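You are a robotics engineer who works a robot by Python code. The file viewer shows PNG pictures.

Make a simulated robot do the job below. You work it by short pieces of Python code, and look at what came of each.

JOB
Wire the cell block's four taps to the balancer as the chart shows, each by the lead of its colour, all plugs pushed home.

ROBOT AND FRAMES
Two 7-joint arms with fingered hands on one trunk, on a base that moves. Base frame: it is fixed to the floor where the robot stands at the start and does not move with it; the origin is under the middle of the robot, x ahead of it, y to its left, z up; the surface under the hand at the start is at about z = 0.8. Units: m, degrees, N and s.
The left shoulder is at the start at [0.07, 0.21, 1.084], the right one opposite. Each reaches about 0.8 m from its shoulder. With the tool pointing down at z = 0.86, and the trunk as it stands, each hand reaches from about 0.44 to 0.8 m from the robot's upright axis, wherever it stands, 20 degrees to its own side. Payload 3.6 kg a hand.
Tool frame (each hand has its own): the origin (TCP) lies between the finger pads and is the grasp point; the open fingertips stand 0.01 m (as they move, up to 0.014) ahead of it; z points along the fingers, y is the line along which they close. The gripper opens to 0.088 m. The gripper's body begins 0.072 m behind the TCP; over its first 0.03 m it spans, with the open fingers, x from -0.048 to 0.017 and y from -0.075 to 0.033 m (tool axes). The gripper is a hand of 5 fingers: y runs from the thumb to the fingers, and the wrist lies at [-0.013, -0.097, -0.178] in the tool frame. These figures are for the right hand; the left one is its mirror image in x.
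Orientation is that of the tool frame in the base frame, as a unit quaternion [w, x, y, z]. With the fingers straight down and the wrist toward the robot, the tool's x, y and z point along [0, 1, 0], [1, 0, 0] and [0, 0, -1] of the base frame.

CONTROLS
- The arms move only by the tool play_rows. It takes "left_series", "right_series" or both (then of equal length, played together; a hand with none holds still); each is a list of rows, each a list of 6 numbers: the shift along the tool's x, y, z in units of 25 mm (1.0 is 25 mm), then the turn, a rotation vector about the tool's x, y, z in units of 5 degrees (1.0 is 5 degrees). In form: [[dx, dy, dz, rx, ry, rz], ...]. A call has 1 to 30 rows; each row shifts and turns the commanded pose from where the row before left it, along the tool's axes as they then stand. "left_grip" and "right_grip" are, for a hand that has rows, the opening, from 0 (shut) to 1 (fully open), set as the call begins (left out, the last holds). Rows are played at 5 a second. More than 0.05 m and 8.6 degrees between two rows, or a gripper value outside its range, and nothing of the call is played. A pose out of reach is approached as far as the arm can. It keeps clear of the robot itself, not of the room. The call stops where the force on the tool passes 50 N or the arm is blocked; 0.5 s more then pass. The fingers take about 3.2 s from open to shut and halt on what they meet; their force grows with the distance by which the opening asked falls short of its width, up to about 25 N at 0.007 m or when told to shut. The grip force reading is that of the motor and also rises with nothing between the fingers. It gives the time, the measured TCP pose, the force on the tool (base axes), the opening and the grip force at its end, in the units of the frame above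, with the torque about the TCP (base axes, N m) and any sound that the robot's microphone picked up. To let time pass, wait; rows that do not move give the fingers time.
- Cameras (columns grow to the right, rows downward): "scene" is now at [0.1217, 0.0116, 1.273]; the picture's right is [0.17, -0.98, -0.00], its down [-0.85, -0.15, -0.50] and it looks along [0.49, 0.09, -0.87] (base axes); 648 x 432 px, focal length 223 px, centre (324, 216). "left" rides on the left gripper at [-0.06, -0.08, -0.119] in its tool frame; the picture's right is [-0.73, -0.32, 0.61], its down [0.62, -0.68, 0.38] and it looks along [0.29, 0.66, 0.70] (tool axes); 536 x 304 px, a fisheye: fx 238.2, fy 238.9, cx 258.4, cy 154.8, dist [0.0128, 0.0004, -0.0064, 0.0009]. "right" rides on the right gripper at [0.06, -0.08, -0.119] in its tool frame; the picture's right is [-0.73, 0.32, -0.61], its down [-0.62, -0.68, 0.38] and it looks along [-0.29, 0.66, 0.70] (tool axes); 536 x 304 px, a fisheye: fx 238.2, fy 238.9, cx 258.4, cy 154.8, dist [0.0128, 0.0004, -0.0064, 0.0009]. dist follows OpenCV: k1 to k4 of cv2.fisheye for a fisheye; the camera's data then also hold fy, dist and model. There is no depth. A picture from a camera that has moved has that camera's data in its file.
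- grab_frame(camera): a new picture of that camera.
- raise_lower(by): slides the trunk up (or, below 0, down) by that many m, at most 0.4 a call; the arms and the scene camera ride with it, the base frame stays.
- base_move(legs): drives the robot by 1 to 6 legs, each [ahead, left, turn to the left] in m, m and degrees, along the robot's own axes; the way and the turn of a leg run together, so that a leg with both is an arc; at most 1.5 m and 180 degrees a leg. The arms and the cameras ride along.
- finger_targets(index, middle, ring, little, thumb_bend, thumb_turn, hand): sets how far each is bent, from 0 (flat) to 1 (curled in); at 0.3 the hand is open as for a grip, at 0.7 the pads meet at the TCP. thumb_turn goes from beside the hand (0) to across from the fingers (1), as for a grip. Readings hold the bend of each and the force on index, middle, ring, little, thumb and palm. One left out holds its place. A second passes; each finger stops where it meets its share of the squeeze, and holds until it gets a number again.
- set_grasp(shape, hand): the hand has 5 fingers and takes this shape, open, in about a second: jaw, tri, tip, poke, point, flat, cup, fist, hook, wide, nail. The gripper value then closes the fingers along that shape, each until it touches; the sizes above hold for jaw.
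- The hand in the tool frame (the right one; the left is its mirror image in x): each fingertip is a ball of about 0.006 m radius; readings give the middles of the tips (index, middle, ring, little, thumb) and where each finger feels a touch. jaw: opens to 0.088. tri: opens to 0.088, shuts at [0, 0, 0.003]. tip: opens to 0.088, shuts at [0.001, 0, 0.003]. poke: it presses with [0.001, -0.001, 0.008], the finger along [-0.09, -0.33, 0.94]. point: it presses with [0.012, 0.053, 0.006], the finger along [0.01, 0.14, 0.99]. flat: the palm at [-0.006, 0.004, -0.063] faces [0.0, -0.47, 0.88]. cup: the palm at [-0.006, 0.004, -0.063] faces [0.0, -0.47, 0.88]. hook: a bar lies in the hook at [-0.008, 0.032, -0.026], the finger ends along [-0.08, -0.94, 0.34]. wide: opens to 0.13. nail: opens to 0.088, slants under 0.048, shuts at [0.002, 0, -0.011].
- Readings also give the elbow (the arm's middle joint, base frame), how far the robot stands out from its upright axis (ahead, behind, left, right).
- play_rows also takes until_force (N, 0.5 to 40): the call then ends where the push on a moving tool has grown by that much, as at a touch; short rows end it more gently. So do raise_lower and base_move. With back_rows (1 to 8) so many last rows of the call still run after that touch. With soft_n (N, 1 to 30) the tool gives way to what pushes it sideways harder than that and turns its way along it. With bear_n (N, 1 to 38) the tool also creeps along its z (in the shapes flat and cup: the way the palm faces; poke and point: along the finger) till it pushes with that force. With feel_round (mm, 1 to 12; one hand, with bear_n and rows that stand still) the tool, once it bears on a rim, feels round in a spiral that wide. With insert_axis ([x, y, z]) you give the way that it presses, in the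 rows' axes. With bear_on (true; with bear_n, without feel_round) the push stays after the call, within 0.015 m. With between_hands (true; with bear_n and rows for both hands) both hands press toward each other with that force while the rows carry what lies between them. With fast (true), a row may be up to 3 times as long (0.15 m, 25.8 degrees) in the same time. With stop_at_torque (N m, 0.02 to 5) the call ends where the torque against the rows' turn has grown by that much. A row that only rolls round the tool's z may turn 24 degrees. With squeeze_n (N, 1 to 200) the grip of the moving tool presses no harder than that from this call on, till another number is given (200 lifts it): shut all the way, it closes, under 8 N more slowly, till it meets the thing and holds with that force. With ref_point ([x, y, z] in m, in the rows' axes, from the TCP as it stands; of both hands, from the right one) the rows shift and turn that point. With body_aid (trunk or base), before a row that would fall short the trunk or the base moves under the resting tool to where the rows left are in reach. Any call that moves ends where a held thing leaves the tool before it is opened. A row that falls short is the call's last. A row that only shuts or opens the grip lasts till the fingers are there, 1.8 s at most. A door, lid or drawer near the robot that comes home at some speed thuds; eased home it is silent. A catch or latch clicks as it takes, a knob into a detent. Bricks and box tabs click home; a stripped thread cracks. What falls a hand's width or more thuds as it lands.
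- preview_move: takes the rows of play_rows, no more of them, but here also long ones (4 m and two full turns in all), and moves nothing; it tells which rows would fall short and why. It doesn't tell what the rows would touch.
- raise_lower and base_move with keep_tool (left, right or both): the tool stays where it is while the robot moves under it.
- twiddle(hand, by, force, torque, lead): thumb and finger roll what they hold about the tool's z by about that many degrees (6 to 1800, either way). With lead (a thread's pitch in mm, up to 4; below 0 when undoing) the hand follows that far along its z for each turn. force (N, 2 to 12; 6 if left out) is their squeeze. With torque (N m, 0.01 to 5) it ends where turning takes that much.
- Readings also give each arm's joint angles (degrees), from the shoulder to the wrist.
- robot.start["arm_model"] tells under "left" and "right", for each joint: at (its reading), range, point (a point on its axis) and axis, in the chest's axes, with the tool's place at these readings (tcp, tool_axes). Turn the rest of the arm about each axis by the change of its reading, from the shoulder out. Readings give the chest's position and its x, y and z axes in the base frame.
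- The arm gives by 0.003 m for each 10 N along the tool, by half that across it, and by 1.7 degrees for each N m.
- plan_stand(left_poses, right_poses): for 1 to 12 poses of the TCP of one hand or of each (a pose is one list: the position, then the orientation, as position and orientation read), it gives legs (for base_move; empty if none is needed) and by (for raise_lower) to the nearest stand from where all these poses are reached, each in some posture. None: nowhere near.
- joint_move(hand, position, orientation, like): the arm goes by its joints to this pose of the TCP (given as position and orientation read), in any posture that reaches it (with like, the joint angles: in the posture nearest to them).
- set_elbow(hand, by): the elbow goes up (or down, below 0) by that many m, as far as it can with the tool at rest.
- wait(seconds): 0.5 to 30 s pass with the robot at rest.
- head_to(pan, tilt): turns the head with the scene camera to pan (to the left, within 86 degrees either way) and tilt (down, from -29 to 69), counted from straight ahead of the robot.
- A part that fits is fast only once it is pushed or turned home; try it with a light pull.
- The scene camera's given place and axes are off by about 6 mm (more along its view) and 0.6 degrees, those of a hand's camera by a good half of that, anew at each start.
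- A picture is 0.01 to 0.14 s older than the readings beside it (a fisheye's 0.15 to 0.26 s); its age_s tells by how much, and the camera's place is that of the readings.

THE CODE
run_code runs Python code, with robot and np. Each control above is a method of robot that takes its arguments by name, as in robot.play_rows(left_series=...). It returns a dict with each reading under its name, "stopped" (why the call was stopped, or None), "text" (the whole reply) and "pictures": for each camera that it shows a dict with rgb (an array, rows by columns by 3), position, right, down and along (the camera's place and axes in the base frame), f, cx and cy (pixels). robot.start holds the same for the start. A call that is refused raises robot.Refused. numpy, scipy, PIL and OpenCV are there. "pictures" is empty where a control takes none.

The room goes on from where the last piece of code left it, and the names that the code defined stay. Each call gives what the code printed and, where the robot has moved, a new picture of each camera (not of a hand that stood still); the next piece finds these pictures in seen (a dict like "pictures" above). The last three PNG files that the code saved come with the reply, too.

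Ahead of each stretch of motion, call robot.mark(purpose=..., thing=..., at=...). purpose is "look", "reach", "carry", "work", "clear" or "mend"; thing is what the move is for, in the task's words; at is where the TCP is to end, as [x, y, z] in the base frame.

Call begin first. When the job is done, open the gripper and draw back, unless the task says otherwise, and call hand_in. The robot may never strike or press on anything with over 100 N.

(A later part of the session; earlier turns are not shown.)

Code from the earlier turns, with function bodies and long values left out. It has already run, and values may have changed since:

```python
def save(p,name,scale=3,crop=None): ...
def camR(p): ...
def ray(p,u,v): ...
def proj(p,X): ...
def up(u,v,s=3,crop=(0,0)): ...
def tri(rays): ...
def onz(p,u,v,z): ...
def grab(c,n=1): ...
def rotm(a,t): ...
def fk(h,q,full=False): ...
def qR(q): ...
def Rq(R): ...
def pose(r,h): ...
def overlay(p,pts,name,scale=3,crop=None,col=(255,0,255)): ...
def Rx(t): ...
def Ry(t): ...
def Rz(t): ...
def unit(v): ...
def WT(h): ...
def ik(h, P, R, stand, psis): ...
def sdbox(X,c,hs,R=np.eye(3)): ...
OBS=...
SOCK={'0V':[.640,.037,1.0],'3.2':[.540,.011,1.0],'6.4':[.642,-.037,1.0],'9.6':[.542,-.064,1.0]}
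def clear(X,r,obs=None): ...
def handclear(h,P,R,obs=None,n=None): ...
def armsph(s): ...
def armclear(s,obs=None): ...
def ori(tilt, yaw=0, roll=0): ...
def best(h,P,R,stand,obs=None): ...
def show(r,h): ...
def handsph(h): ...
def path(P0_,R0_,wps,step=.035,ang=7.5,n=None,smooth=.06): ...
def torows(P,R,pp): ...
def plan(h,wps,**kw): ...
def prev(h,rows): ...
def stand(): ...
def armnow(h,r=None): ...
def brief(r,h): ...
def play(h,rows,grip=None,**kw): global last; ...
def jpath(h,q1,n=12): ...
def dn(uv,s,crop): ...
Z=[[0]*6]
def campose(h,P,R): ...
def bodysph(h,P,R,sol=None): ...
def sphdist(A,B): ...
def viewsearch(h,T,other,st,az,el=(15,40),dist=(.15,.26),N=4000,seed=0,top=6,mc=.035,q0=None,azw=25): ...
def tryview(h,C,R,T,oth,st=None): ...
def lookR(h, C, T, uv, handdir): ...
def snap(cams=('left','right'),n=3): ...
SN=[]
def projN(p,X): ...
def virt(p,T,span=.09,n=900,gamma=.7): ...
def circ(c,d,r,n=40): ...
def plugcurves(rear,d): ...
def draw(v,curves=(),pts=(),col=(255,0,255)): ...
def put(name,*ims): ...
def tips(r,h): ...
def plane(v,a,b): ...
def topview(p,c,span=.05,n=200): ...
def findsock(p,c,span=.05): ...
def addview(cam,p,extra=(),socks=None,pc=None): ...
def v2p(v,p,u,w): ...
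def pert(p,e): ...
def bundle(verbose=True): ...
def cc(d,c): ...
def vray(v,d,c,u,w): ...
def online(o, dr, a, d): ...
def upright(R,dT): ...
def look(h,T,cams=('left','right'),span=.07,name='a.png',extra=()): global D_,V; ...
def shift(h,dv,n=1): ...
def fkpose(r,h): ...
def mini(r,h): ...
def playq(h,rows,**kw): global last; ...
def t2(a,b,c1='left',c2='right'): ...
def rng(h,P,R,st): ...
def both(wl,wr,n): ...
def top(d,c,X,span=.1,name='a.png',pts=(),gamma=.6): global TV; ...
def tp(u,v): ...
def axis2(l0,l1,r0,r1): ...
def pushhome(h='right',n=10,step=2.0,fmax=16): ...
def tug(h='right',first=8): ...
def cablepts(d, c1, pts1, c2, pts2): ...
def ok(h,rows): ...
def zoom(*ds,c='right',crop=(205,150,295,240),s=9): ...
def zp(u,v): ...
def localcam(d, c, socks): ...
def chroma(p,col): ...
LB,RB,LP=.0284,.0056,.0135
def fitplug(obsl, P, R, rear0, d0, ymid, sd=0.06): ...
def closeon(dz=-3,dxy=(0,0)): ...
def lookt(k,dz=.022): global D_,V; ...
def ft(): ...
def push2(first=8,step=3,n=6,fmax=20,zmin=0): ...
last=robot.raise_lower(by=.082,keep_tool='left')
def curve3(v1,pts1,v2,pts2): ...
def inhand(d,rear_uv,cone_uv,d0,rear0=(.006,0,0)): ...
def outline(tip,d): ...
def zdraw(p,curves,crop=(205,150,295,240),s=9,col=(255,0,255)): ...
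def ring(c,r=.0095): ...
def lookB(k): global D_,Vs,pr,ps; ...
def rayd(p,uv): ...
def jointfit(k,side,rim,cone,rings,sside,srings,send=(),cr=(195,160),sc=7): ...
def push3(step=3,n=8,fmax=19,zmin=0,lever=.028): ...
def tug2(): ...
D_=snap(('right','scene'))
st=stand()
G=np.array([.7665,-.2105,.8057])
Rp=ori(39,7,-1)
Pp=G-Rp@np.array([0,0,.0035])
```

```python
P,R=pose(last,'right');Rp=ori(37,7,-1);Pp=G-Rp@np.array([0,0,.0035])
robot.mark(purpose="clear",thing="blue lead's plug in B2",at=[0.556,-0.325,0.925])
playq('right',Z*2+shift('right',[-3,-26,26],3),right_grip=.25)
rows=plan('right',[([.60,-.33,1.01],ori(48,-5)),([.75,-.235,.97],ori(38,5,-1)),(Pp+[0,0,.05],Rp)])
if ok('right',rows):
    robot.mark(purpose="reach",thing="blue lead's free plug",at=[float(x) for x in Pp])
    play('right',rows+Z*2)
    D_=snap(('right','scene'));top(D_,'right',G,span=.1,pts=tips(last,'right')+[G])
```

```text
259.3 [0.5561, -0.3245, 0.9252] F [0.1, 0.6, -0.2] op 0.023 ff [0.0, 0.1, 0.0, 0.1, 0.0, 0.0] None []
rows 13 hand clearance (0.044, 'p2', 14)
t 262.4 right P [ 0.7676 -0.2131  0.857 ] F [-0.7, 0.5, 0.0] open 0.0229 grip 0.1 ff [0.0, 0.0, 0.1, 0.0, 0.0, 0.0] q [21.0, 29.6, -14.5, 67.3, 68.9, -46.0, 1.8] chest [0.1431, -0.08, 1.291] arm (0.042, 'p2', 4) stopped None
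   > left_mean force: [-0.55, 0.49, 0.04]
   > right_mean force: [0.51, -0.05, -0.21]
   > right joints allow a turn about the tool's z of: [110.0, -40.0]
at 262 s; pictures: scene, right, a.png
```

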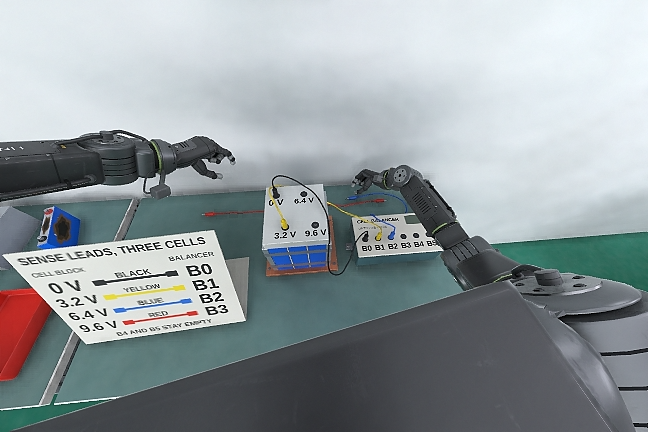

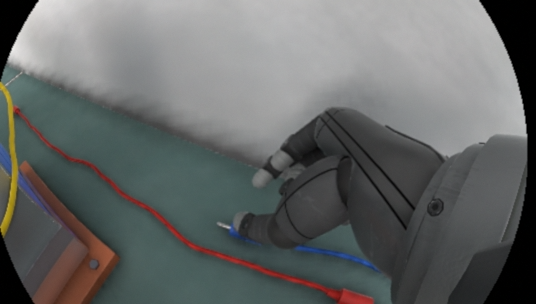

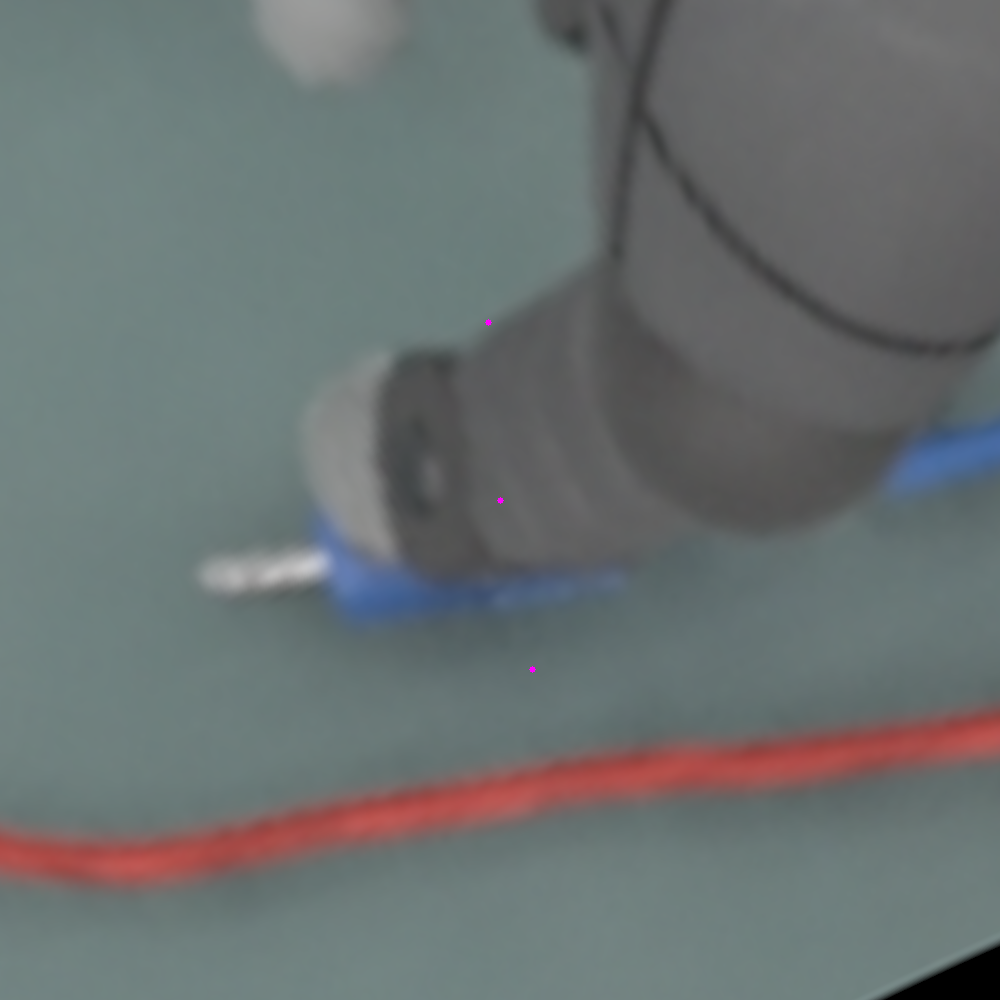

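```python
G=tp(514,543);print(G)
P,R=pose(last,'right');mid=np.mean(tips(last,'right'),0)
Pt=P+(G-mid)+[.0008,0,.013]
playq('right',plan('right',[(Pt,Rp)],n=4)+Z*2,right_grip=.21);ft();print(armclear(armnow('right',last)))
D_=snap(('right','scene'));top(D_,'right',G,span=.1,pts=tips(last,'right')+[G]);print(tips(last,'right'))
```

```text
[ 0.7621 -0.2119  0.8057]
rows 4 hand clearance (0.021, 'table', 18)
263.6 [0.7641, -0.2117, 0.8215] F [-0.18, -0.47, -0.6] op 0.0178 ff [0.0, 0.1, 0.0, 0.0, 0.0, 0.0] None []
     [0.0003, 0.0149, 0.0034] [0.0004, -0.0144, 0.0036] [] [0.2, 0.9, -0.7]
(0.022, 'p2', 4)
[array([ 0.7785, -0.2076,  0.8187]), array([ 0.7495, -0.211 ,  0.8191])]
at 264 s; pictures: scene, right, a.png
```

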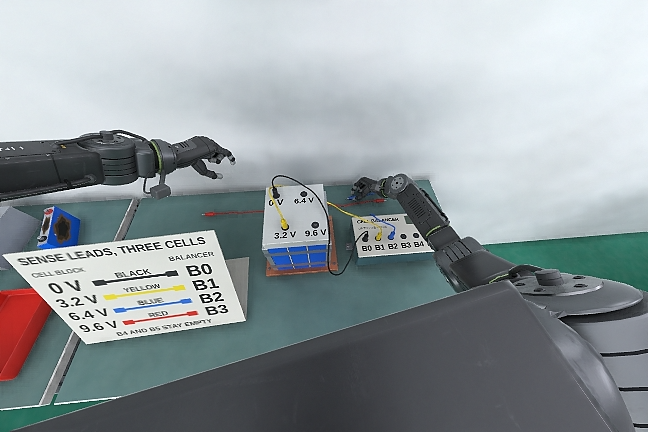

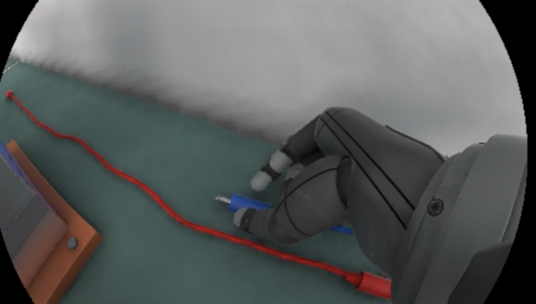

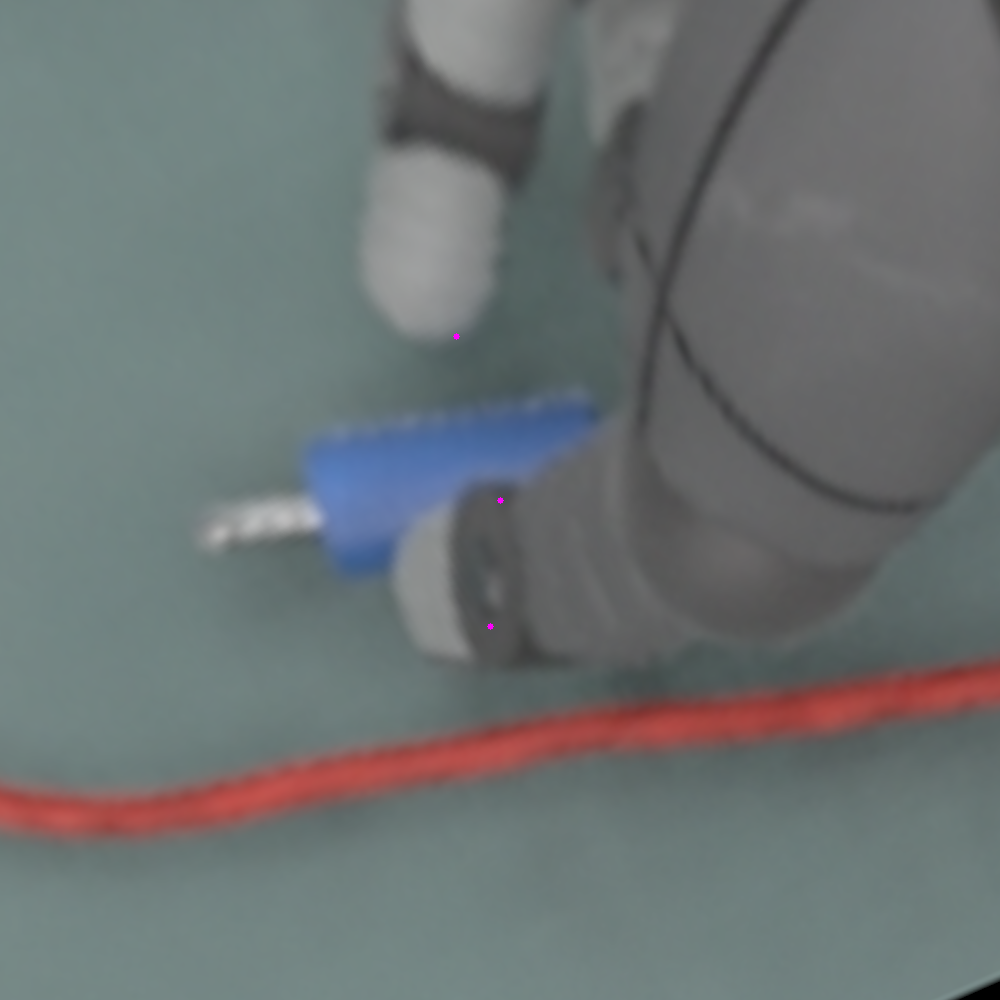

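```python
playq('right',shift('right',[0,-2.7,-7],2)+shift('right',[0,0,-8],3)+Z,until_force=2.5);ft();print(tips(last,'right'))
if last['right_position'][2]<.8125:
    playq('right',shift('right',[0,0,-2.2],2)+Z*4,right_grip=0,squeeze_n=8);ft();print(tips(last,'right'))
    d0=snap(('right',))
    robot.mark(purpose="carry",thing="blue lead's free plug to the 6.4 V tap",at=[0.636,-0.038,1.04])
    playq('right',shift('right',[0,0,24],3)+Z*2);ft()
else:d0=D_
D_=snap(('right',));put('a.png',*zoom(d0,D_))
```

```text
265.4 [0.7631, -0.2149, 0.8101] F [0.8, 0.6, 0.7] op 0.0193 ff [0.1, 0.0, 0.0, 0.0, 0.7, 0.1] stopped in row 6 (right hand): the force on the tool changed by as much as was asked; the commanded pose now lies on the row's line, as far along as the tool got []
     [0.0003, 0.0149, 0.0034] [0.0008, -0.016, 0.0022] [[-0.0037, -0.0185, 0.0099]] [0.8, 0.6, 0.7]
[array([ 0.7775, -0.2108,  0.8073]), array([ 0.747 , -0.2149,  0.8092])]
267.2 [0.7649, -0.2165, 0.8116] F [0.73, -0.8, 6.29] op 0.0055 ff [12.2, 0.0, 0.0, 0.1, 8.7, 0.1] None []
     [0.0004, 0.009, 0.004] [0.0009, -0.0105, 0.0036] [[-0.0015, 0.0063, 0.0053], [-0.0001, -0.0073, 0.0045]] [1.6, -0.7, 5.2]
[array([ 0.7734, -0.2127,  0.8085]), array([ 0.7541, -0.2149,  0.8095])]
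268.4 [0.7629, -0.2165, 0.8317] F [-0.17, 0.28, -0.05] op 0.0052 ff [4.4, 0.0, 0.1, 0.0, 4.4, 0.0] None []
     [-0.0003, 0.0098, 0.0039] [-0.0007, -0.0108, 0.0029] [[0.0002, 0.0064, 0.0035], [0.0, -0.0077, 0.0043]] [0.5, 0.4, -1.0]
at 268 s; pictures: scene, right, a.png
```

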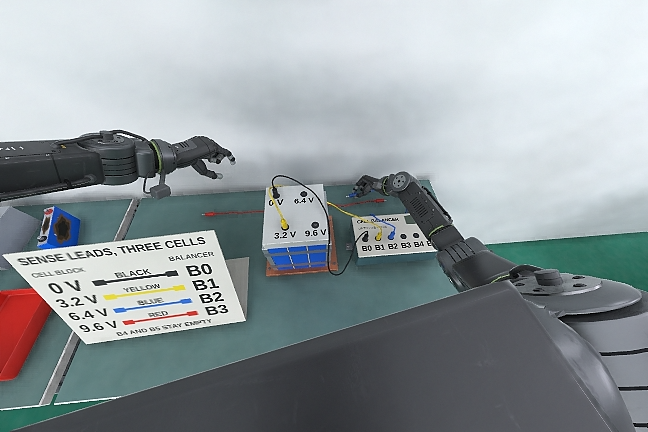

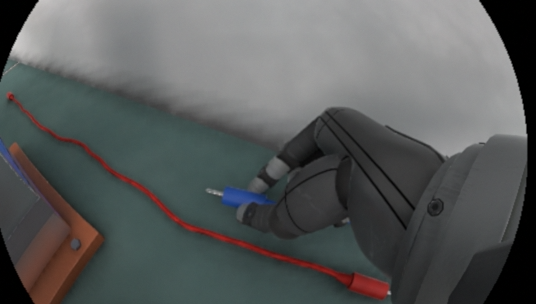

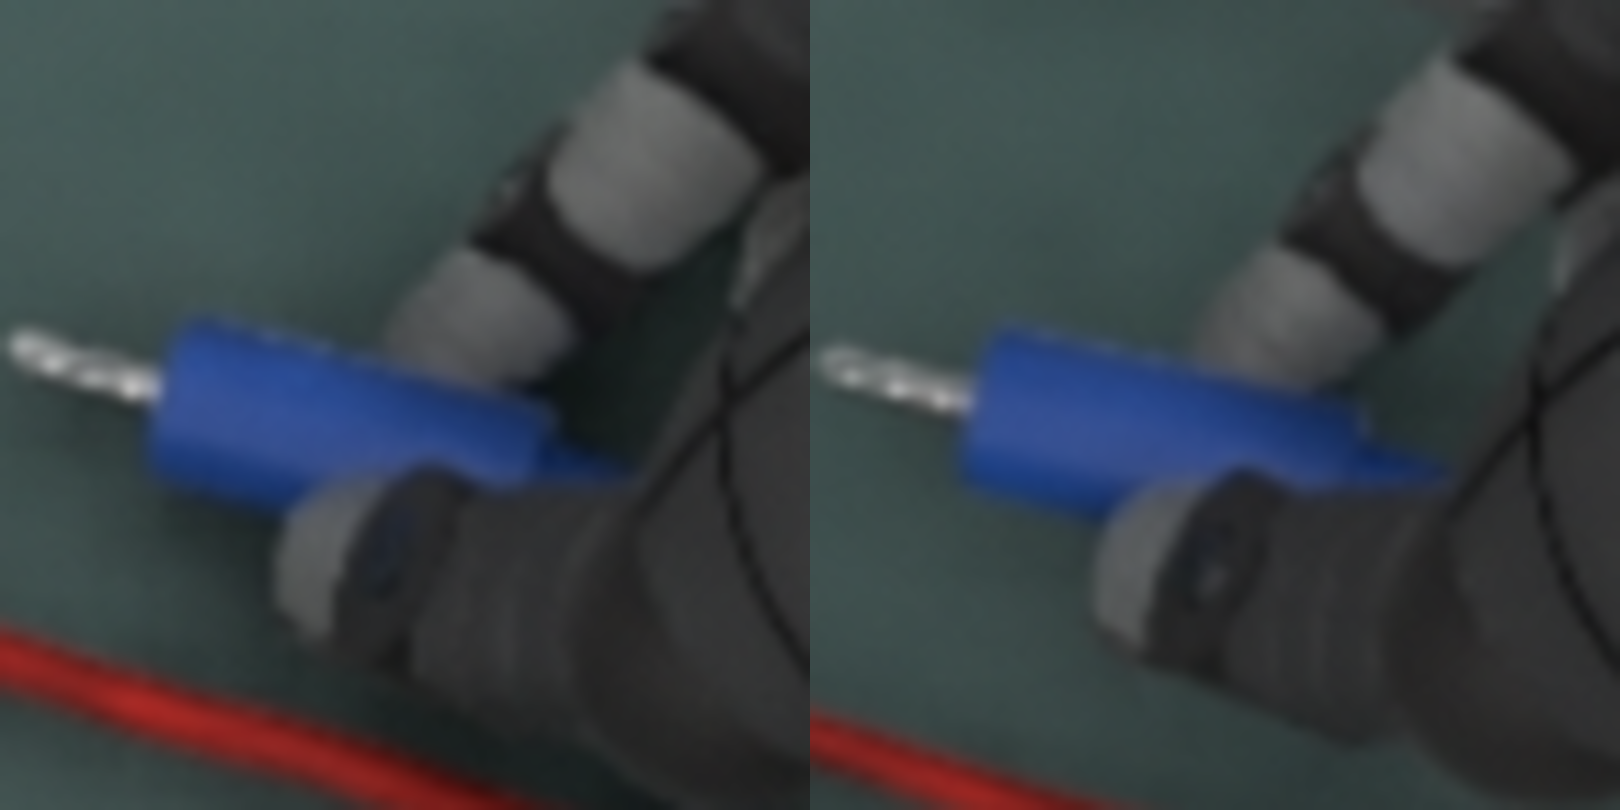

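```python
def inhandB(d,tip_uv,front_uv,rear_uv,d0):
    r=d['r'];p=cc(d,'right');P,R=camhand(d);a,b=[np.array(r['right_fingertips'][i]) for i in(0,4)];m=(a+b)/2
    t,dd=fitplug([(p,LB+LP,zp(*tip_uv),.4),(p,LB,zp(*front_uv),.4),(p,0,zp(*rear_uv),.6)],P,R,np.array([-.008,0,0]),unit(np.array(d0)),m[1])
    re=t-dd*(LB+LP);s=(m-re)@dd;off=re+dd*s-m;n=unit(np.cross(dd,a-b));n*=np.sign(n[2]);print('pinch from rear',round(s*1e3,1),'ahead of pinch line',round(off@n*1e3,1));return t,dd
def camhand(d):
    # the hand's pose as the picture's own reading has it
    R=pose(d['r'],'right')[1];return np.array(d['right']['position'])-R@CT,R
CT=np.mean([pose(s['r'],'right')[1].T@(np.array(s['right']['position'])-pose(s['r'],'right')[0]) for s in SN if 'right' in s],0);print(CT)
tipT,dT=inhandB(D_,(822,360),(980,402),(1348,484),[.8,0,.6])
S6=SOCK['6.4'];R6=upright(ori(-53,118),dT);print(R6.round(2))
P6=S6+[-.022,.008,.018]-R6@tipT;print(P6)
wps=[([.75,-.25,1.02],ori(20,15)),([.68,-.19,1.16],ori(-25,70)),([.61,-.07,1.13],ori(-50,112)),(P6,R6)]
rows=plan('right',wps,ang=7.5);prev('right',rows)
P,R=pose(last,'right')
for p in path(P,R,wps,ang=7.5)[::4]:
    print(p[0]);rng('right',*p,stand())
```

```text
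[ 0.0597 -0.08   -0.1194]
rear [-0.0068  0.     -0.0021] d [ 0.7636 -0.0733  0.6415] a 50.0 res [-0.9 -1.2 -0.1 -0.4  0.1  0.6 -0.3 -0.4  0.4]
pinch from rear 8.4 ahead of pinch line -0.1
[[-0.59 -0.47  0.65]
 [-0.25  0.88  0.4 ]
 [-0.76  0.07 -0.64]]
[ 0.6141 -0.0304  1.0595]
rows 25 hand clearance (0.034, 'p32', 15)
every row is in reach
right fingertips at the last pose, as now bent (base frame): [[0.611, -0.02, 1.058], [0.588, -0.05, 1.095], [0.594, -0.051, 1.109], [0.597, -0.05, 1.119], [0.621, -0.039, 1.057]]
[ 0.7616 -0.2198  0.8503]
     [(-90, -60, 20, 11), (-75, -52, 28, 27), (-60, -45, 35, 42), (-45, -37, 43, 56), (-30, -28, 52, 66), (-15, -20, 58, 68), (0, -12, 32, 62), (30, -13, 14, 63), (120, -61, 1, 62)]
     [(-90, 60, 1, 11), (0, 12, 3, 62), (15, 9, 34, 56), (30, 13, 14, 63), (120, 61, 1, 62)]
[ 0.7522 -0.2433  0.9847]
     [(-75, -78, 2, 93), (-60, -70, 10, 123), (-45, -61, 19, 132), (-30, -50, 30, 130), (-15, -40, 40, 128), (0, -29, 51, 127), (15, -18, 24, 126), (30, -7, 1, 129), (45, -5, 2, 120), (60, -15, 2, 120), (120, -58, 2, 120)]
     [(-60, 70, 4, 123), (-45, 61, 11, 132), (-30, 50, 16, 130), (-15, 40, 21, 128), (0, 29, 25, 127), (15, 18, 24, 126), (30, 7, 1, 129), (45, 5, 2, 120), (60, 15, 2, 120), (120, 58, 2, 120)]
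[ 0.728  -0.2312  1.064 ]
     [(-45, -75, 5, 154), (-30, -64, 16, 152), (-15, -53, 27, 150), (0, -41, 37, 149), (15, -29, 19, 148), (30, -17, 13, 147), (45, -5, 13, 148), (60, -7, 1, 146), (120, -55, 0, 146)]
     [(-30, 64, 4, 152), (-15, 53, 10, 150), (0, 41, 15, 149), (15, 29, 19, 148), (30, 17, 13, 147), (45, 5, 13, 148), (60, 7, 1, 146), (120, 55, 0, 146)]
[ 0.6985 -0.2059  1.123 ]
     [(-30, -74, 6, 186), (-15, -62, 18, 185), (0, -50, 26, 184), (15, -37, 18, 183), (15, -37, 8, 183), (30, -24, 23, 183), (45, -11, 11, 183)]
     [(15, 37, 2, 183), (15, 37, 2, 183), (30, 24, 7, 183), (45, 11, 11, 183)]
[ 0.6641 -0.1627  1.153 ]
     [(-30, -74, 6, 228), (-15, -62, 16, 227), (0, -49, 16, 227), (15, -36, 16, 227), (15, -36, 12, 227), (30, -23, 16, 228), (45, -11, 9, 232)]
     [(-30, 74, 6, 228), (-15, 62, 8, 227), (0, 49, 2, 227), (45, 11, 9, 232)]
[ 0.6221 -0.09    1.1341]
     [(-45, -72, 8, 161), (-30, -60, 9, 210), (-15, -47, 9, 230), (0, -35, 9, 228), (15, -24, 9, 226), (15, -24, 0, 226), (30, -15, 2, 226), (30, -15, 9, 226), (45, -16, 7, 236)]
     [(-45, 72, 8, 161), (-30, 60, 9, 210), (-15, 47, 9, 230), (0, 35, 9, 228), (15, 24, 0, 226), (15, 24, 0, 226), (30, 15, 2, 226), (30, 15, 5, 226), (45, 16, 7, 236)]
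[ 0.6141 -0.0304  1.0595]
     [(-75, -80, 0, 98), (-60, -69, 11, 105), (-45, -57, 19, 118), (-30, -45, 19, 146), (-15, -33, 19, 143), (0, -22, 19, 138), (15, -13, 19, 132), (30, -13, 11, 136), (45, -22, 2, 144)]
     [(-75, 80, 0, 98), (-60, 69, 11, 105), (-45, 57, 19, 118), (-30, 45, 19, 146), (-15, 33, 19, 143), (0, 22, 19, 138), (30, 13, 11, 136), (45, 22, 2, 144)]
at 268 s; pictures: scene
```

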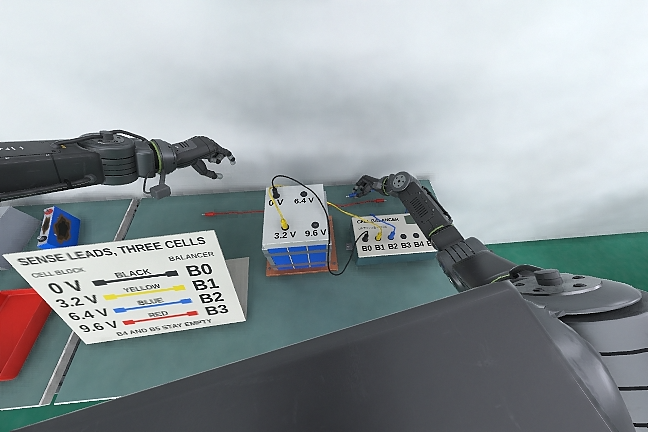

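```python
wps=[([.75,-.25,1.02],ori(20,15)),([.69,-.19,1.15],ori(-25,70)),([.625,-.08,1.13],ori(-50,112)),(P6+[0,0,.02],R6)]
rows=plan('right',wps,ang=7.5)
play('right',rows+Z*3);ft()
D_=snap(('left','right'));V={c:virt(cc(D_,c),[.63,-.04,1.04],span=.16,n=800) for c in('left','right')};P,R=pose(last,'right')
put('a.png',*[draw(V[c],[np.array([S6,S6+[0,0,.055]])],[P+R@tipT]) for c in V])
```

```text
rows 25 hand clearance (0.039, 'p32', 15)
t 274.4 right P [ 0.6144 -0.0305  1.0784] F [0.1, 0.0, -0.6] open 0.0052 grip 2.9 ff [4.5, 0.0, 0.0, 0.0, 4.4, 0.0] q [42.6, 50.6, -54.9, 126.3, 62.2, -40.2, -57.4] chest [0.1422, -0.079, 1.2915] arm (0.162, 'block', 1) stopped None
   > left_mean force: [-0.03, -0.12, -0.04]
   > right_mean force: [-0.13, 0.06, -0.36]
   > right_touch: [[-0.0003, 0.0055, 0.0042], -, -, -, [0.0, -0.007, 0.0035]]
   > right joints allow a turn about the tool's z of: [90.0, -200.0]
     [0.0009, 0.0094, 0.004] [-0.0007, -0.0108, 0.0029] [[-0.0003, 0.0055, 0.0042], [0.0, -0.007, 0.0035]] [0.1, 0.0, -0.6]
at 275 s; pictures: scene, right, a.png
```

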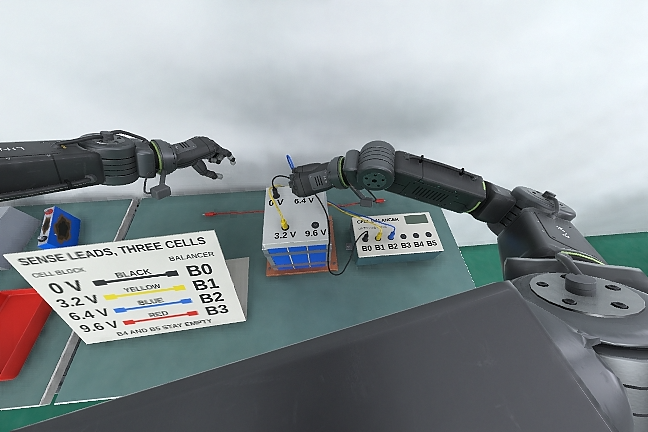

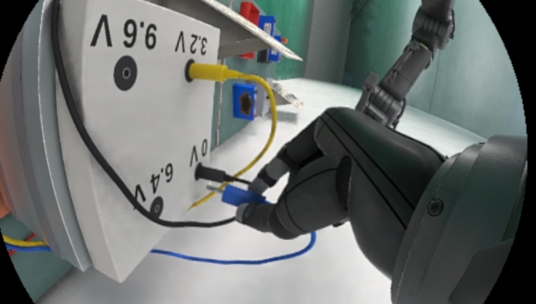

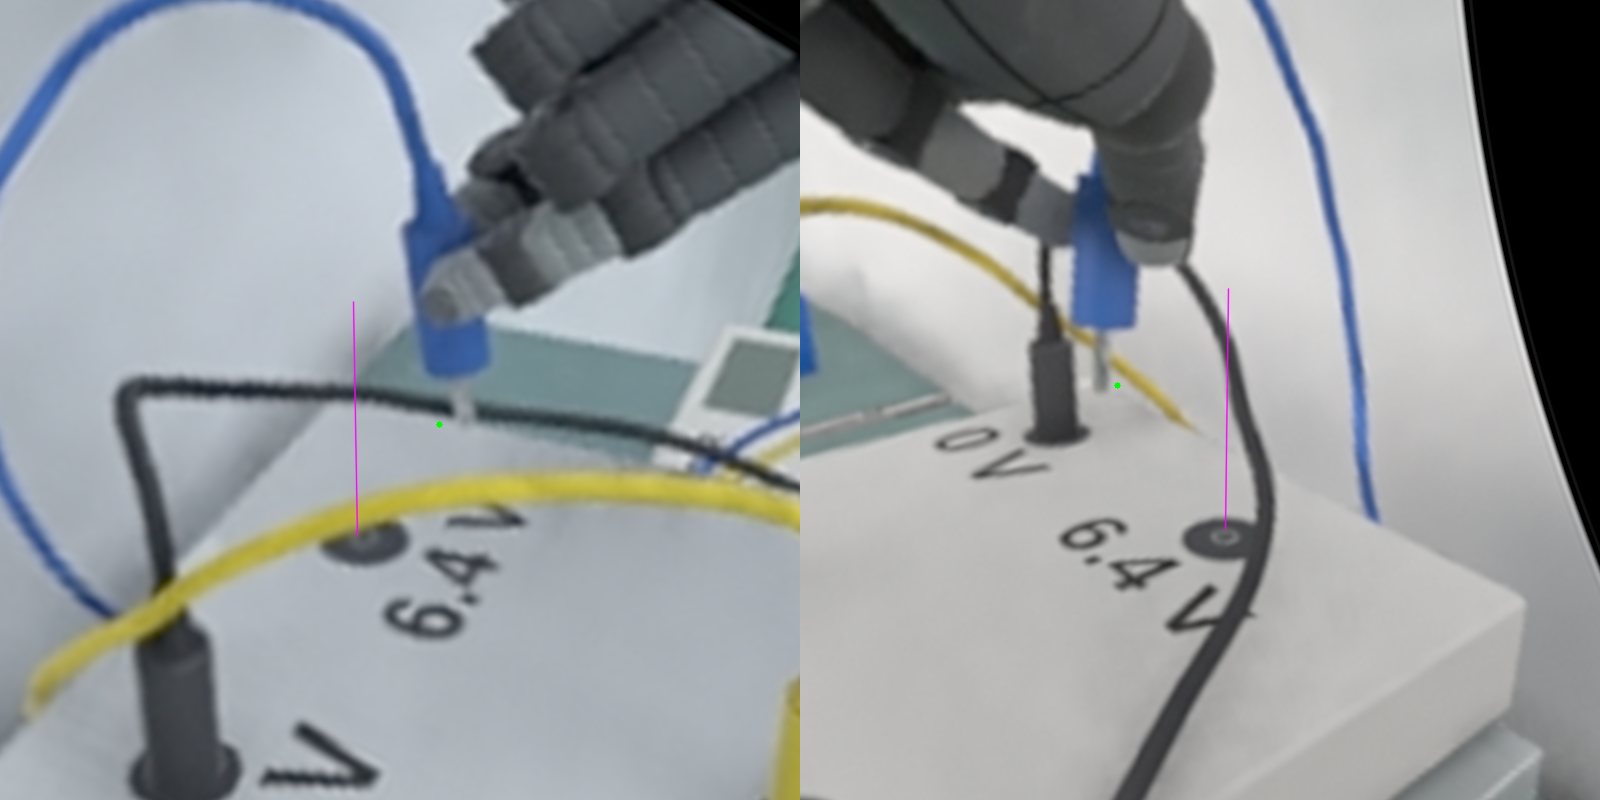

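```python
tip=t2((467,430),(1101,392));rear=t2((437,228),(1108,180));hole=t2((366,539),(1224,537));print(tip,rear,np.linalg.norm(tip-rear),hole-S6)
P,R=pose(last,'right');E=hole-S6
tipT=R.T@(tip-E-P);dT=R.T@unit(tip-rear);print(tipT,dT);R6=upright(R,dT)
rows=plan('right',[(S6+[-.022,.009,.007]-R6@tipT,R6)],n=3)
P1=S6+[-.022,.009,.007]-R6@tipT;rows+=torows(P1,R6,path(P1,R6,[(S6+[0,0,.004]-R6@tipT,R6)],n=4))
playq('right',rows+Z*3);ft()
look('right',S6)
```

```text
[ 0.6123 -0.0309  1.0426] [ 0.6176 -0.0287  1.083 ] 0.04075574112483631 [-0.0013 -0.0012 -0.001 ]
[ 0.0269 -0.0015  0.022 ] [ 0.8488 -0.0606  0.5253]
rows 3 hand clearance (0.029, 'p32', 6)
276.6 [0.6349, -0.0391, 1.0458] F [0.27, 0.17, -0.23] op 0.0051 ff [4.6, 0.0, 0.0, 0.0, 4.4, 0.1] None []
     [0.0009, 0.0094, 0.004] [-0.0007, -0.0108, 0.0029] [[0.0006, 0.0056, 0.0039], [0.0, -0.0069, 0.0047]] [-0.6, -0.6, 1.1]
tip-target [-0.1604  1.1961  5.1907]
at 277 s; pictures: scene, right, a.png
```

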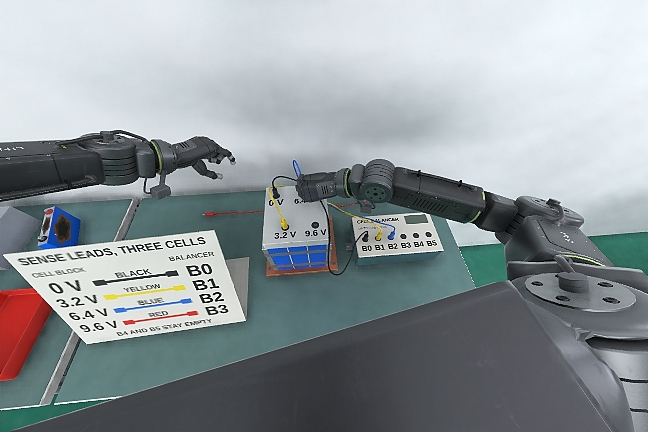

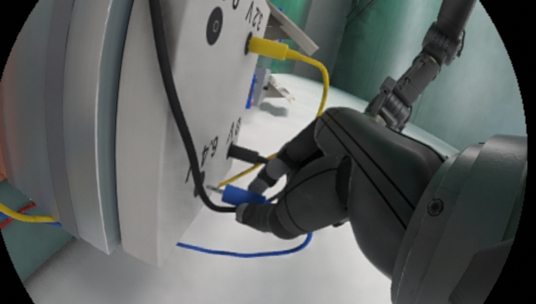

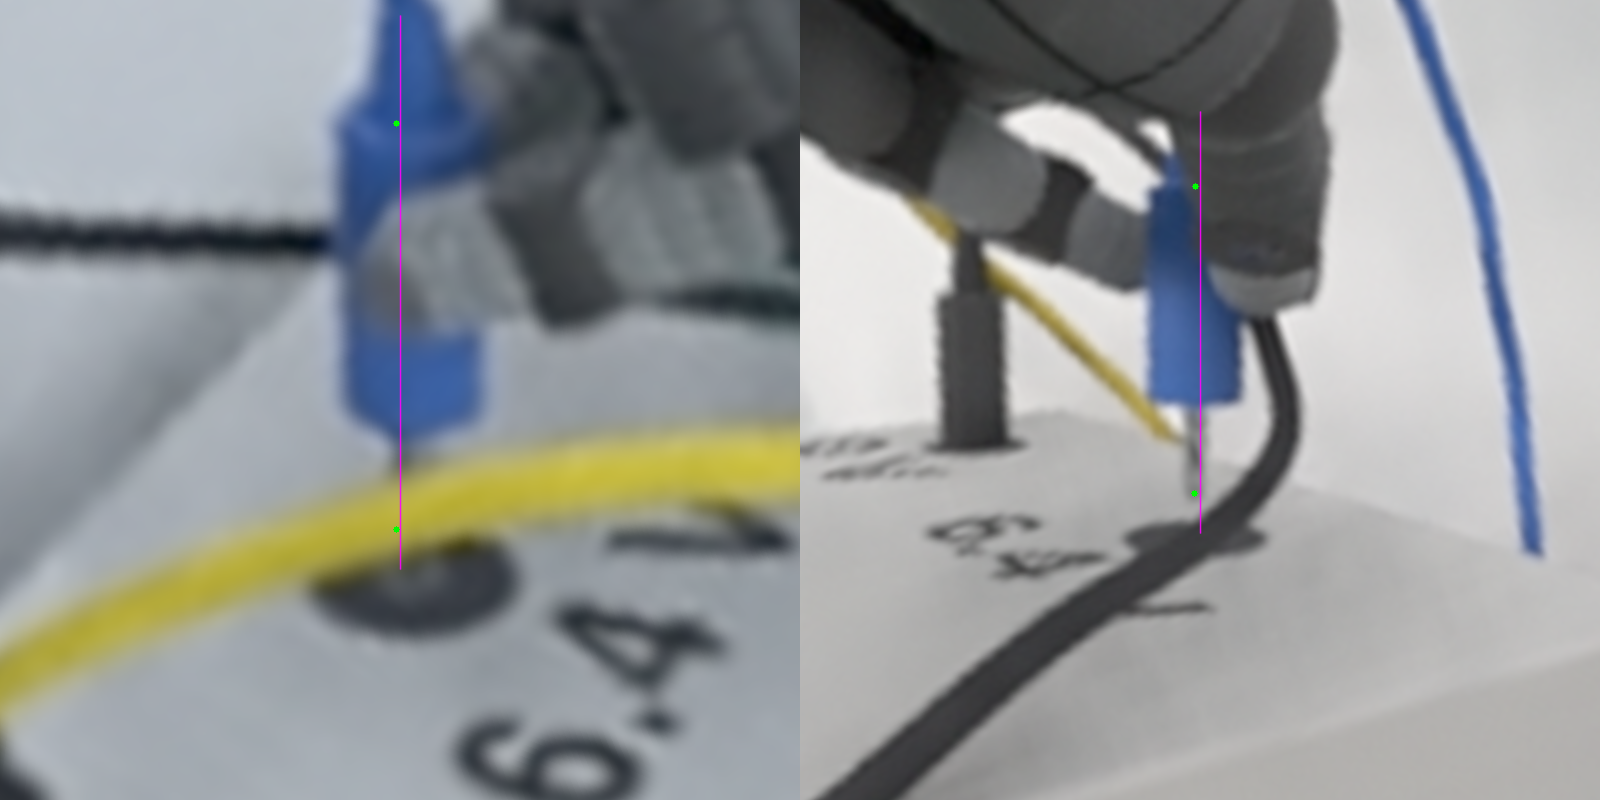

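```python
robot.mark(purpose="work",thing="blue lead's plug into the 6.4 V tap",at=[0.635,-0.039,1.025])
playq('right',shift('right',[0,0,-11.5],7)+Z*2,until_force=3);ft()
look('right',S6)
```

```text
279.1 [0.6349, -0.0389, 1.036] F [-1.38, 0.19, 3.13] op 0.0047 ff [5.9, 0.0, 0.0, 0.0, 5.4, 0.0] stopped in row 9 (right hand): the force on the tool changed by as much as was asked; the commanded pose now lies on the row's line, as far along as the tool got []
     [0.0007, 0.0099, 0.0031] [-0.0007, -0.0108, 0.0029] [[0.0008, 0.0061, 0.0044], [0.0005, -0.0055, 0.0037]] [0.0, 0.1, 1.8]
tip-target [-0.1604  1.3961 -4.6093]
at 279 s; pictures: scene, right, a.png
```

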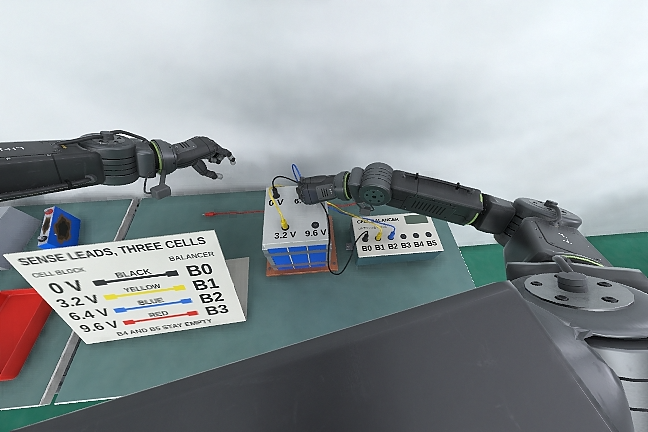

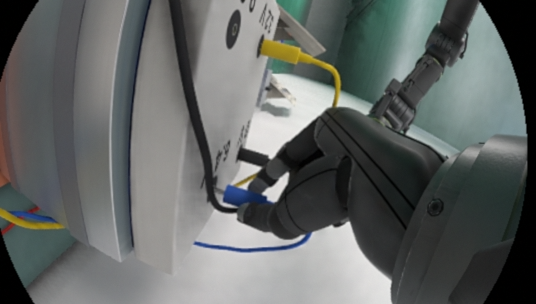

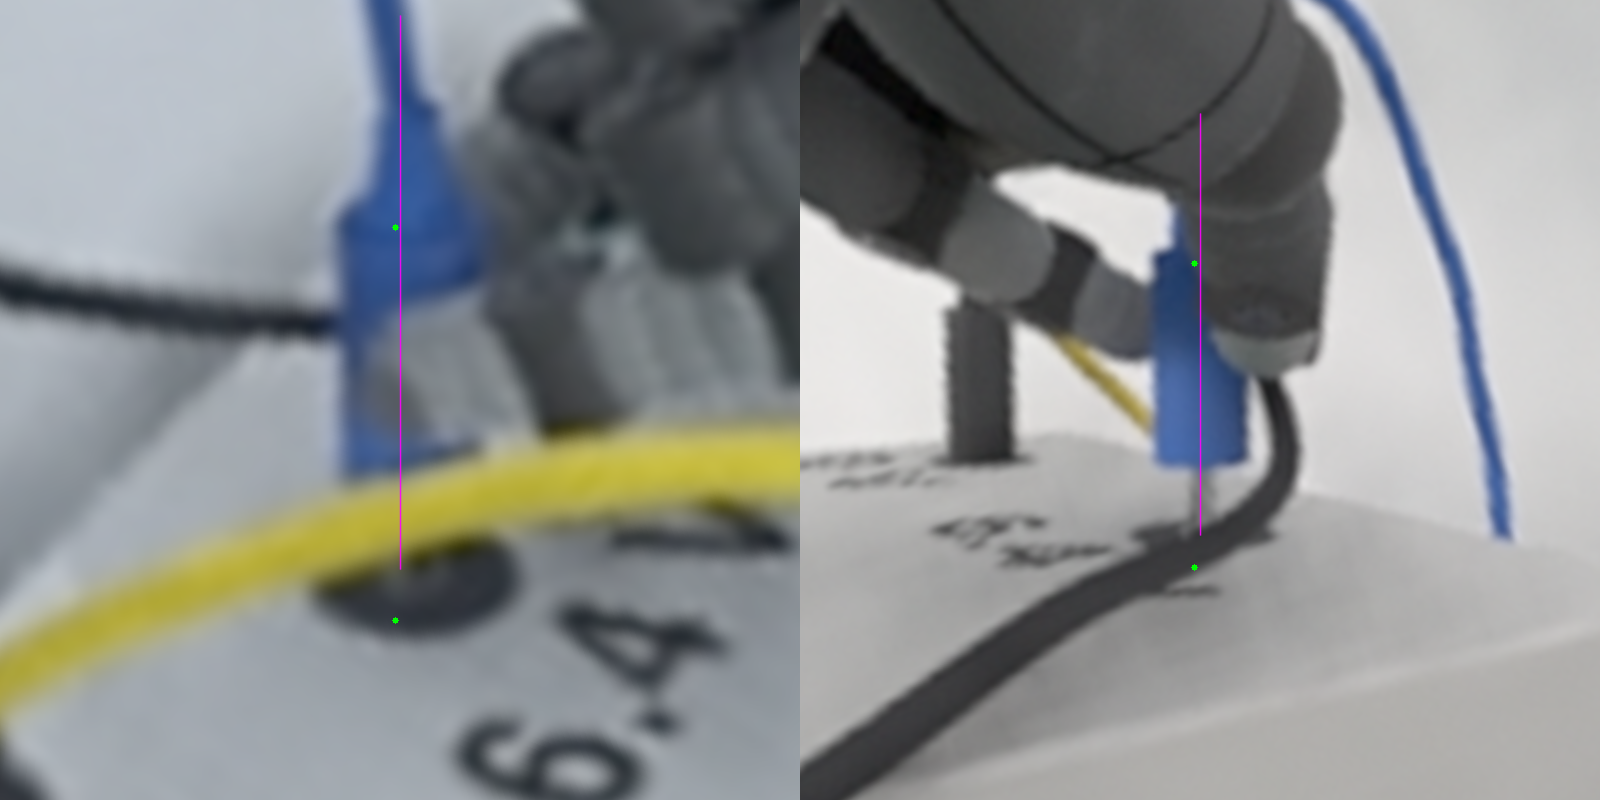

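```python
print(handclear('right',pose(last,'right')[0]-[0,0,.014],pose(last,'right')[1]))
playq('right',shift('right',[0,0,-1.5])+Z*3,right_grip=0,squeeze_n=200);ft()
sn=push3(zmin=1.018) if not last['stopped'] else False
print(sn)
look('right',S6)
```

```text
(0.02, 'block', 15)
280.5 [0.6355, -0.038, 1.0345] F [-0.54, 0.8, 2.41] op 0.0037 ff [12.8, 0.0, 0.0, 0.1, 11.9, 0.0] None []
     [0.0002, 0.0089, 0.0041] [-0.0012, -0.0094, 0.0032] [[0.0004, 0.0061, 0.0038], [-0.0007, -0.0061, 0.0035]] [-0.2, 0.2, 1.4]
281.8 [0.6343, -0.0385, 1.032] F [-0.6, 1.1, 2.1] op 0.0034 ff [22.1, 0.0, 0.1, 0.0, 21.1, 0.0] None []
     [0.0002, 0.0089, 0.0041] [-0.0025, -0.0087, 0.0016] [[0.0001, 0.0082, 0.0048], [-0.0022, -0.0061, 0.0029]] [-0.6, 1.1, 2.1]
282.8 [0.634, -0.0384, 1.0314] F [-2.2, -0.4, 7.2] op 0.0012 ff [8.1, 0.0, 0.0, 0.0, 7.8, 0.0] None []
     [0.0001, 0.0088, 0.0042] [-0.0033, -0.0105, 0.003] [[-0.0002, 0.0057, 0.005], [-0.0038, -0.0056, 0.0037]] [-2.2, -0.4, 7.2]
284.0 [0.6334, -0.0395, 1.0287] F [-2.7, -1.1, 9.2] op 0.0 ff [15.5, 0.0, 0.0, 0.1, 15.3, 0.1] None []
     [0.0002, 0.0071, 0.0035] [-0.0037, -0.0089, 0.0023] [[-0.0007, 0.007, 0.0039], [-0.0044, -0.0046, 0.0033]] [-2.7, -1.1, 9.2]
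285.0 [0.6327, -0.0404, 1.0267] F [-4.1, -1.6, 10.0] op 0.001 ff [10.0, 0.0, 0.0, 0.0, 10.1, 0.1] None []
     [0.0004, 0.0077, 0.0041] [-0.005, -0.009, 0.002] [[0.0001, 0.0058, 0.0052], [-0.0055, -0.005, 0.004]] [-4.1, -1.6, 10.0]
285.9 [0.634, -0.0404, 1.0235] F [-5.2, -2.0, 10.8] op 0.0001 ff [8.2, 0.0, 0.0, 0.0, 7.1, 0.1] None []
     [0.0007, 0.0093, 0.0046] [-0.0047, -0.0088, 0.0025] [[-0.0001, 0.0061, 0.0059], [-0.0047, -0.0046, 0.0035]] [-5.2, -2.0, 10.8]
286.5 [0.6326, -0.0407, 1.0223] F [-5.5, -3.2, 11.0] op 0.0001 ff [8.3, 0.1, 0.0, 0.1, 8.1, 0.0] None []
     [0.0007, 0.0093, 0.0046] [-0.0047, -0.0088, 0.0025] [[-0.0006, 0.006, 0.0059], [-0.0052, -0.0048, 0.0038]] [-5.5, -3.2, 11.0]
287.1 [0.6331, -0.0422, 1.0194] F [-5.6, -1.8, 9.8] op 0.0001 ff [8.7, 0.0, 0.0, 0.0, 7.3, 0.0] None []
     [0.0007, 0.0093, 0.0046] [-0.0047, -0.0088, 0.0025] [[-0.0003, 0.006, 0.0053], [-0.0055, -0.0049, 0.0037]] [-5.6, -1.8, 9.8]
288.0 [0.632, -0.0426, 1.0148] F [-7.0, -1.5, 11.3] op 0.0001 ff [9.2, 0.0, 0.0, 0.0, 7.8, 0.0] None []
     [0.0007, 0.0093, 0.0046] [-0.0059, -0.0076, 0.0026] [[-0.0013, 0.007, 0.0055], [-0.0054, -0.0048, 0.0038]] [-7.0, -1.5, 11.3]
False
tip-target [ -3.0192  -2.0934 -25.7873]
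at 288 s; pictures: scene, right, a.png
```

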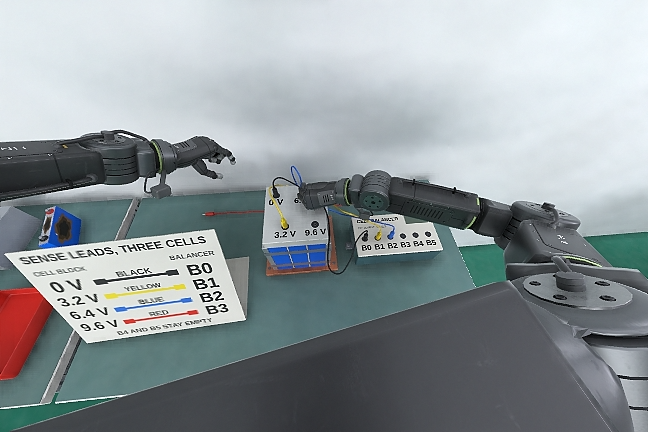

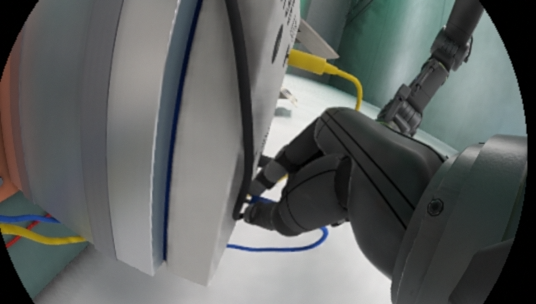

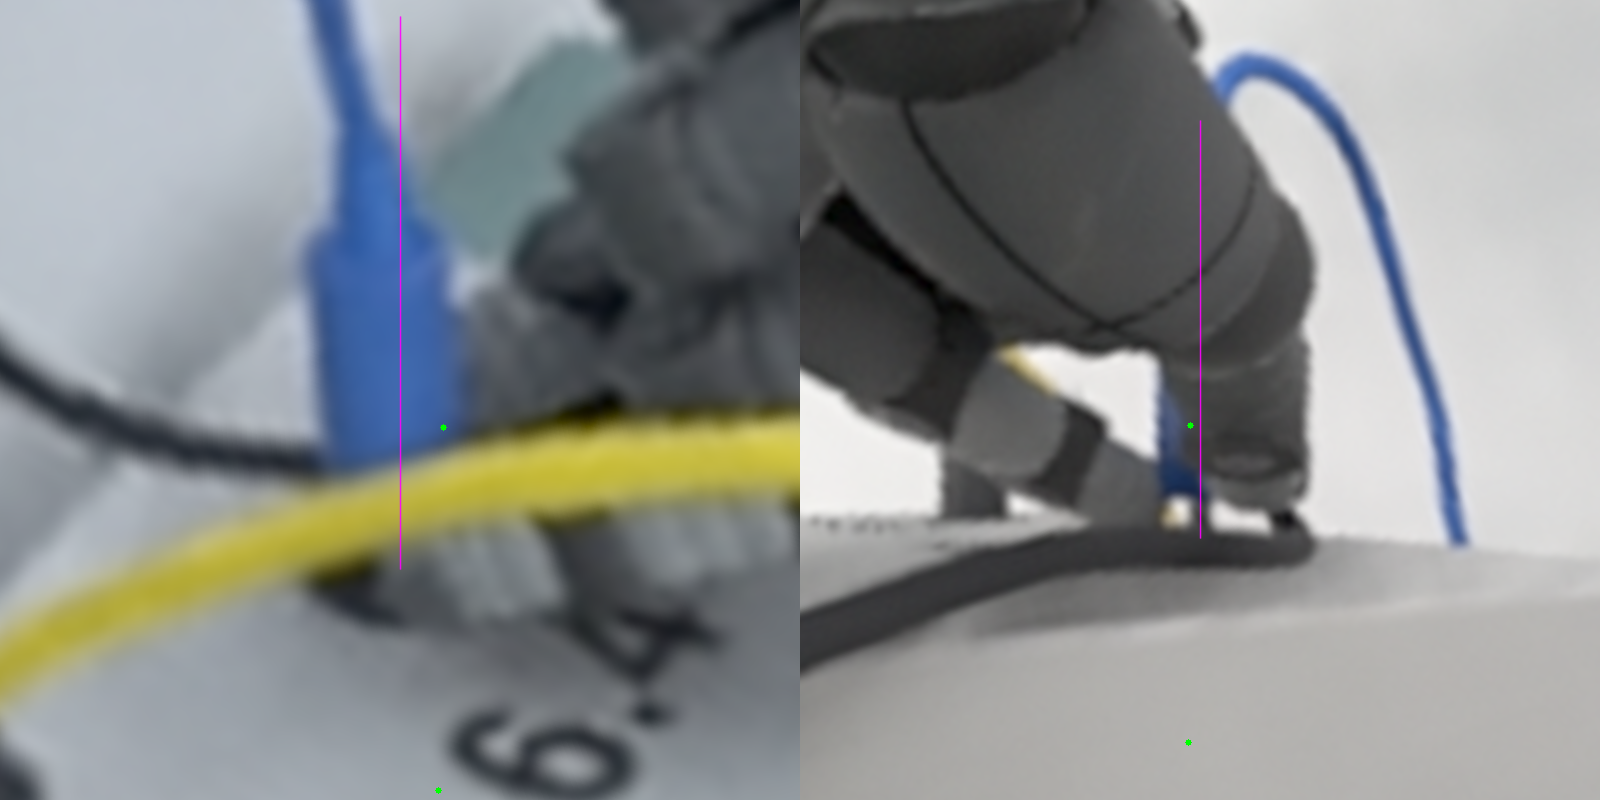

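```python
robot.mark(purpose="mend",thing="blue lead's plug in the 6.4 V tap",at=[0.637,-0.038,1.033])
playq('right',shift('right',[-2.5,-.5,6.5],2));ft()
playq('right',Z*2,right_grip=.18);ft()
P,R=pose(last,'right')
playq('right',plan('right',[([.6372,-.0376,1.034],R6)],n=3)+Z*2);ft()
lookt('6.4');print(np.mean(tips(last,'right'),0))
```

```text
288.7 [0.6324, -0.0414, 1.0175] F [-3.4, -0.8, 1.7] op 0.0001 ff [7.4, 0.0, 0.0, 0.0, 5.7, 0.1] None []
     [0.0007, 0.0093, 0.0046] [-0.003, -0.0091, 0.003] [[0.0003, 0.0061, 0.0059], [-0.0041, -0.005, 0.0055]] [-3.4, -0.8, 1.7]
290.9 [0.6318, -0.0413, 1.0186] F [-0.69, 0.38, 0.41] op 0.0179 ff [0.0, 0.0, 0.1, 0.0, 0.1, 0.1] None []
     [0.0, 0.0128, 0.003] [0.0002, -0.0156, 0.0021] [] [0.8, 1.2, 0.7]
rows 3 hand clearance (0.022, 'block', 15)
292.0 [0.6399, -0.0384, 1.0326] F [0.07, -0.3, -0.35] op 0.0143 ff [0.1, 0.0, 0.1, 0.0, 0.1, 0.0] None []
     [0.0, 0.0128, 0.003] [0.0006, -0.0149, 0.0026] [] [-0.6, 0.4, 0.0]
[ 0.6423 -0.0382  1.0308]
at 292 s; pictures: scene, right, a.png
```

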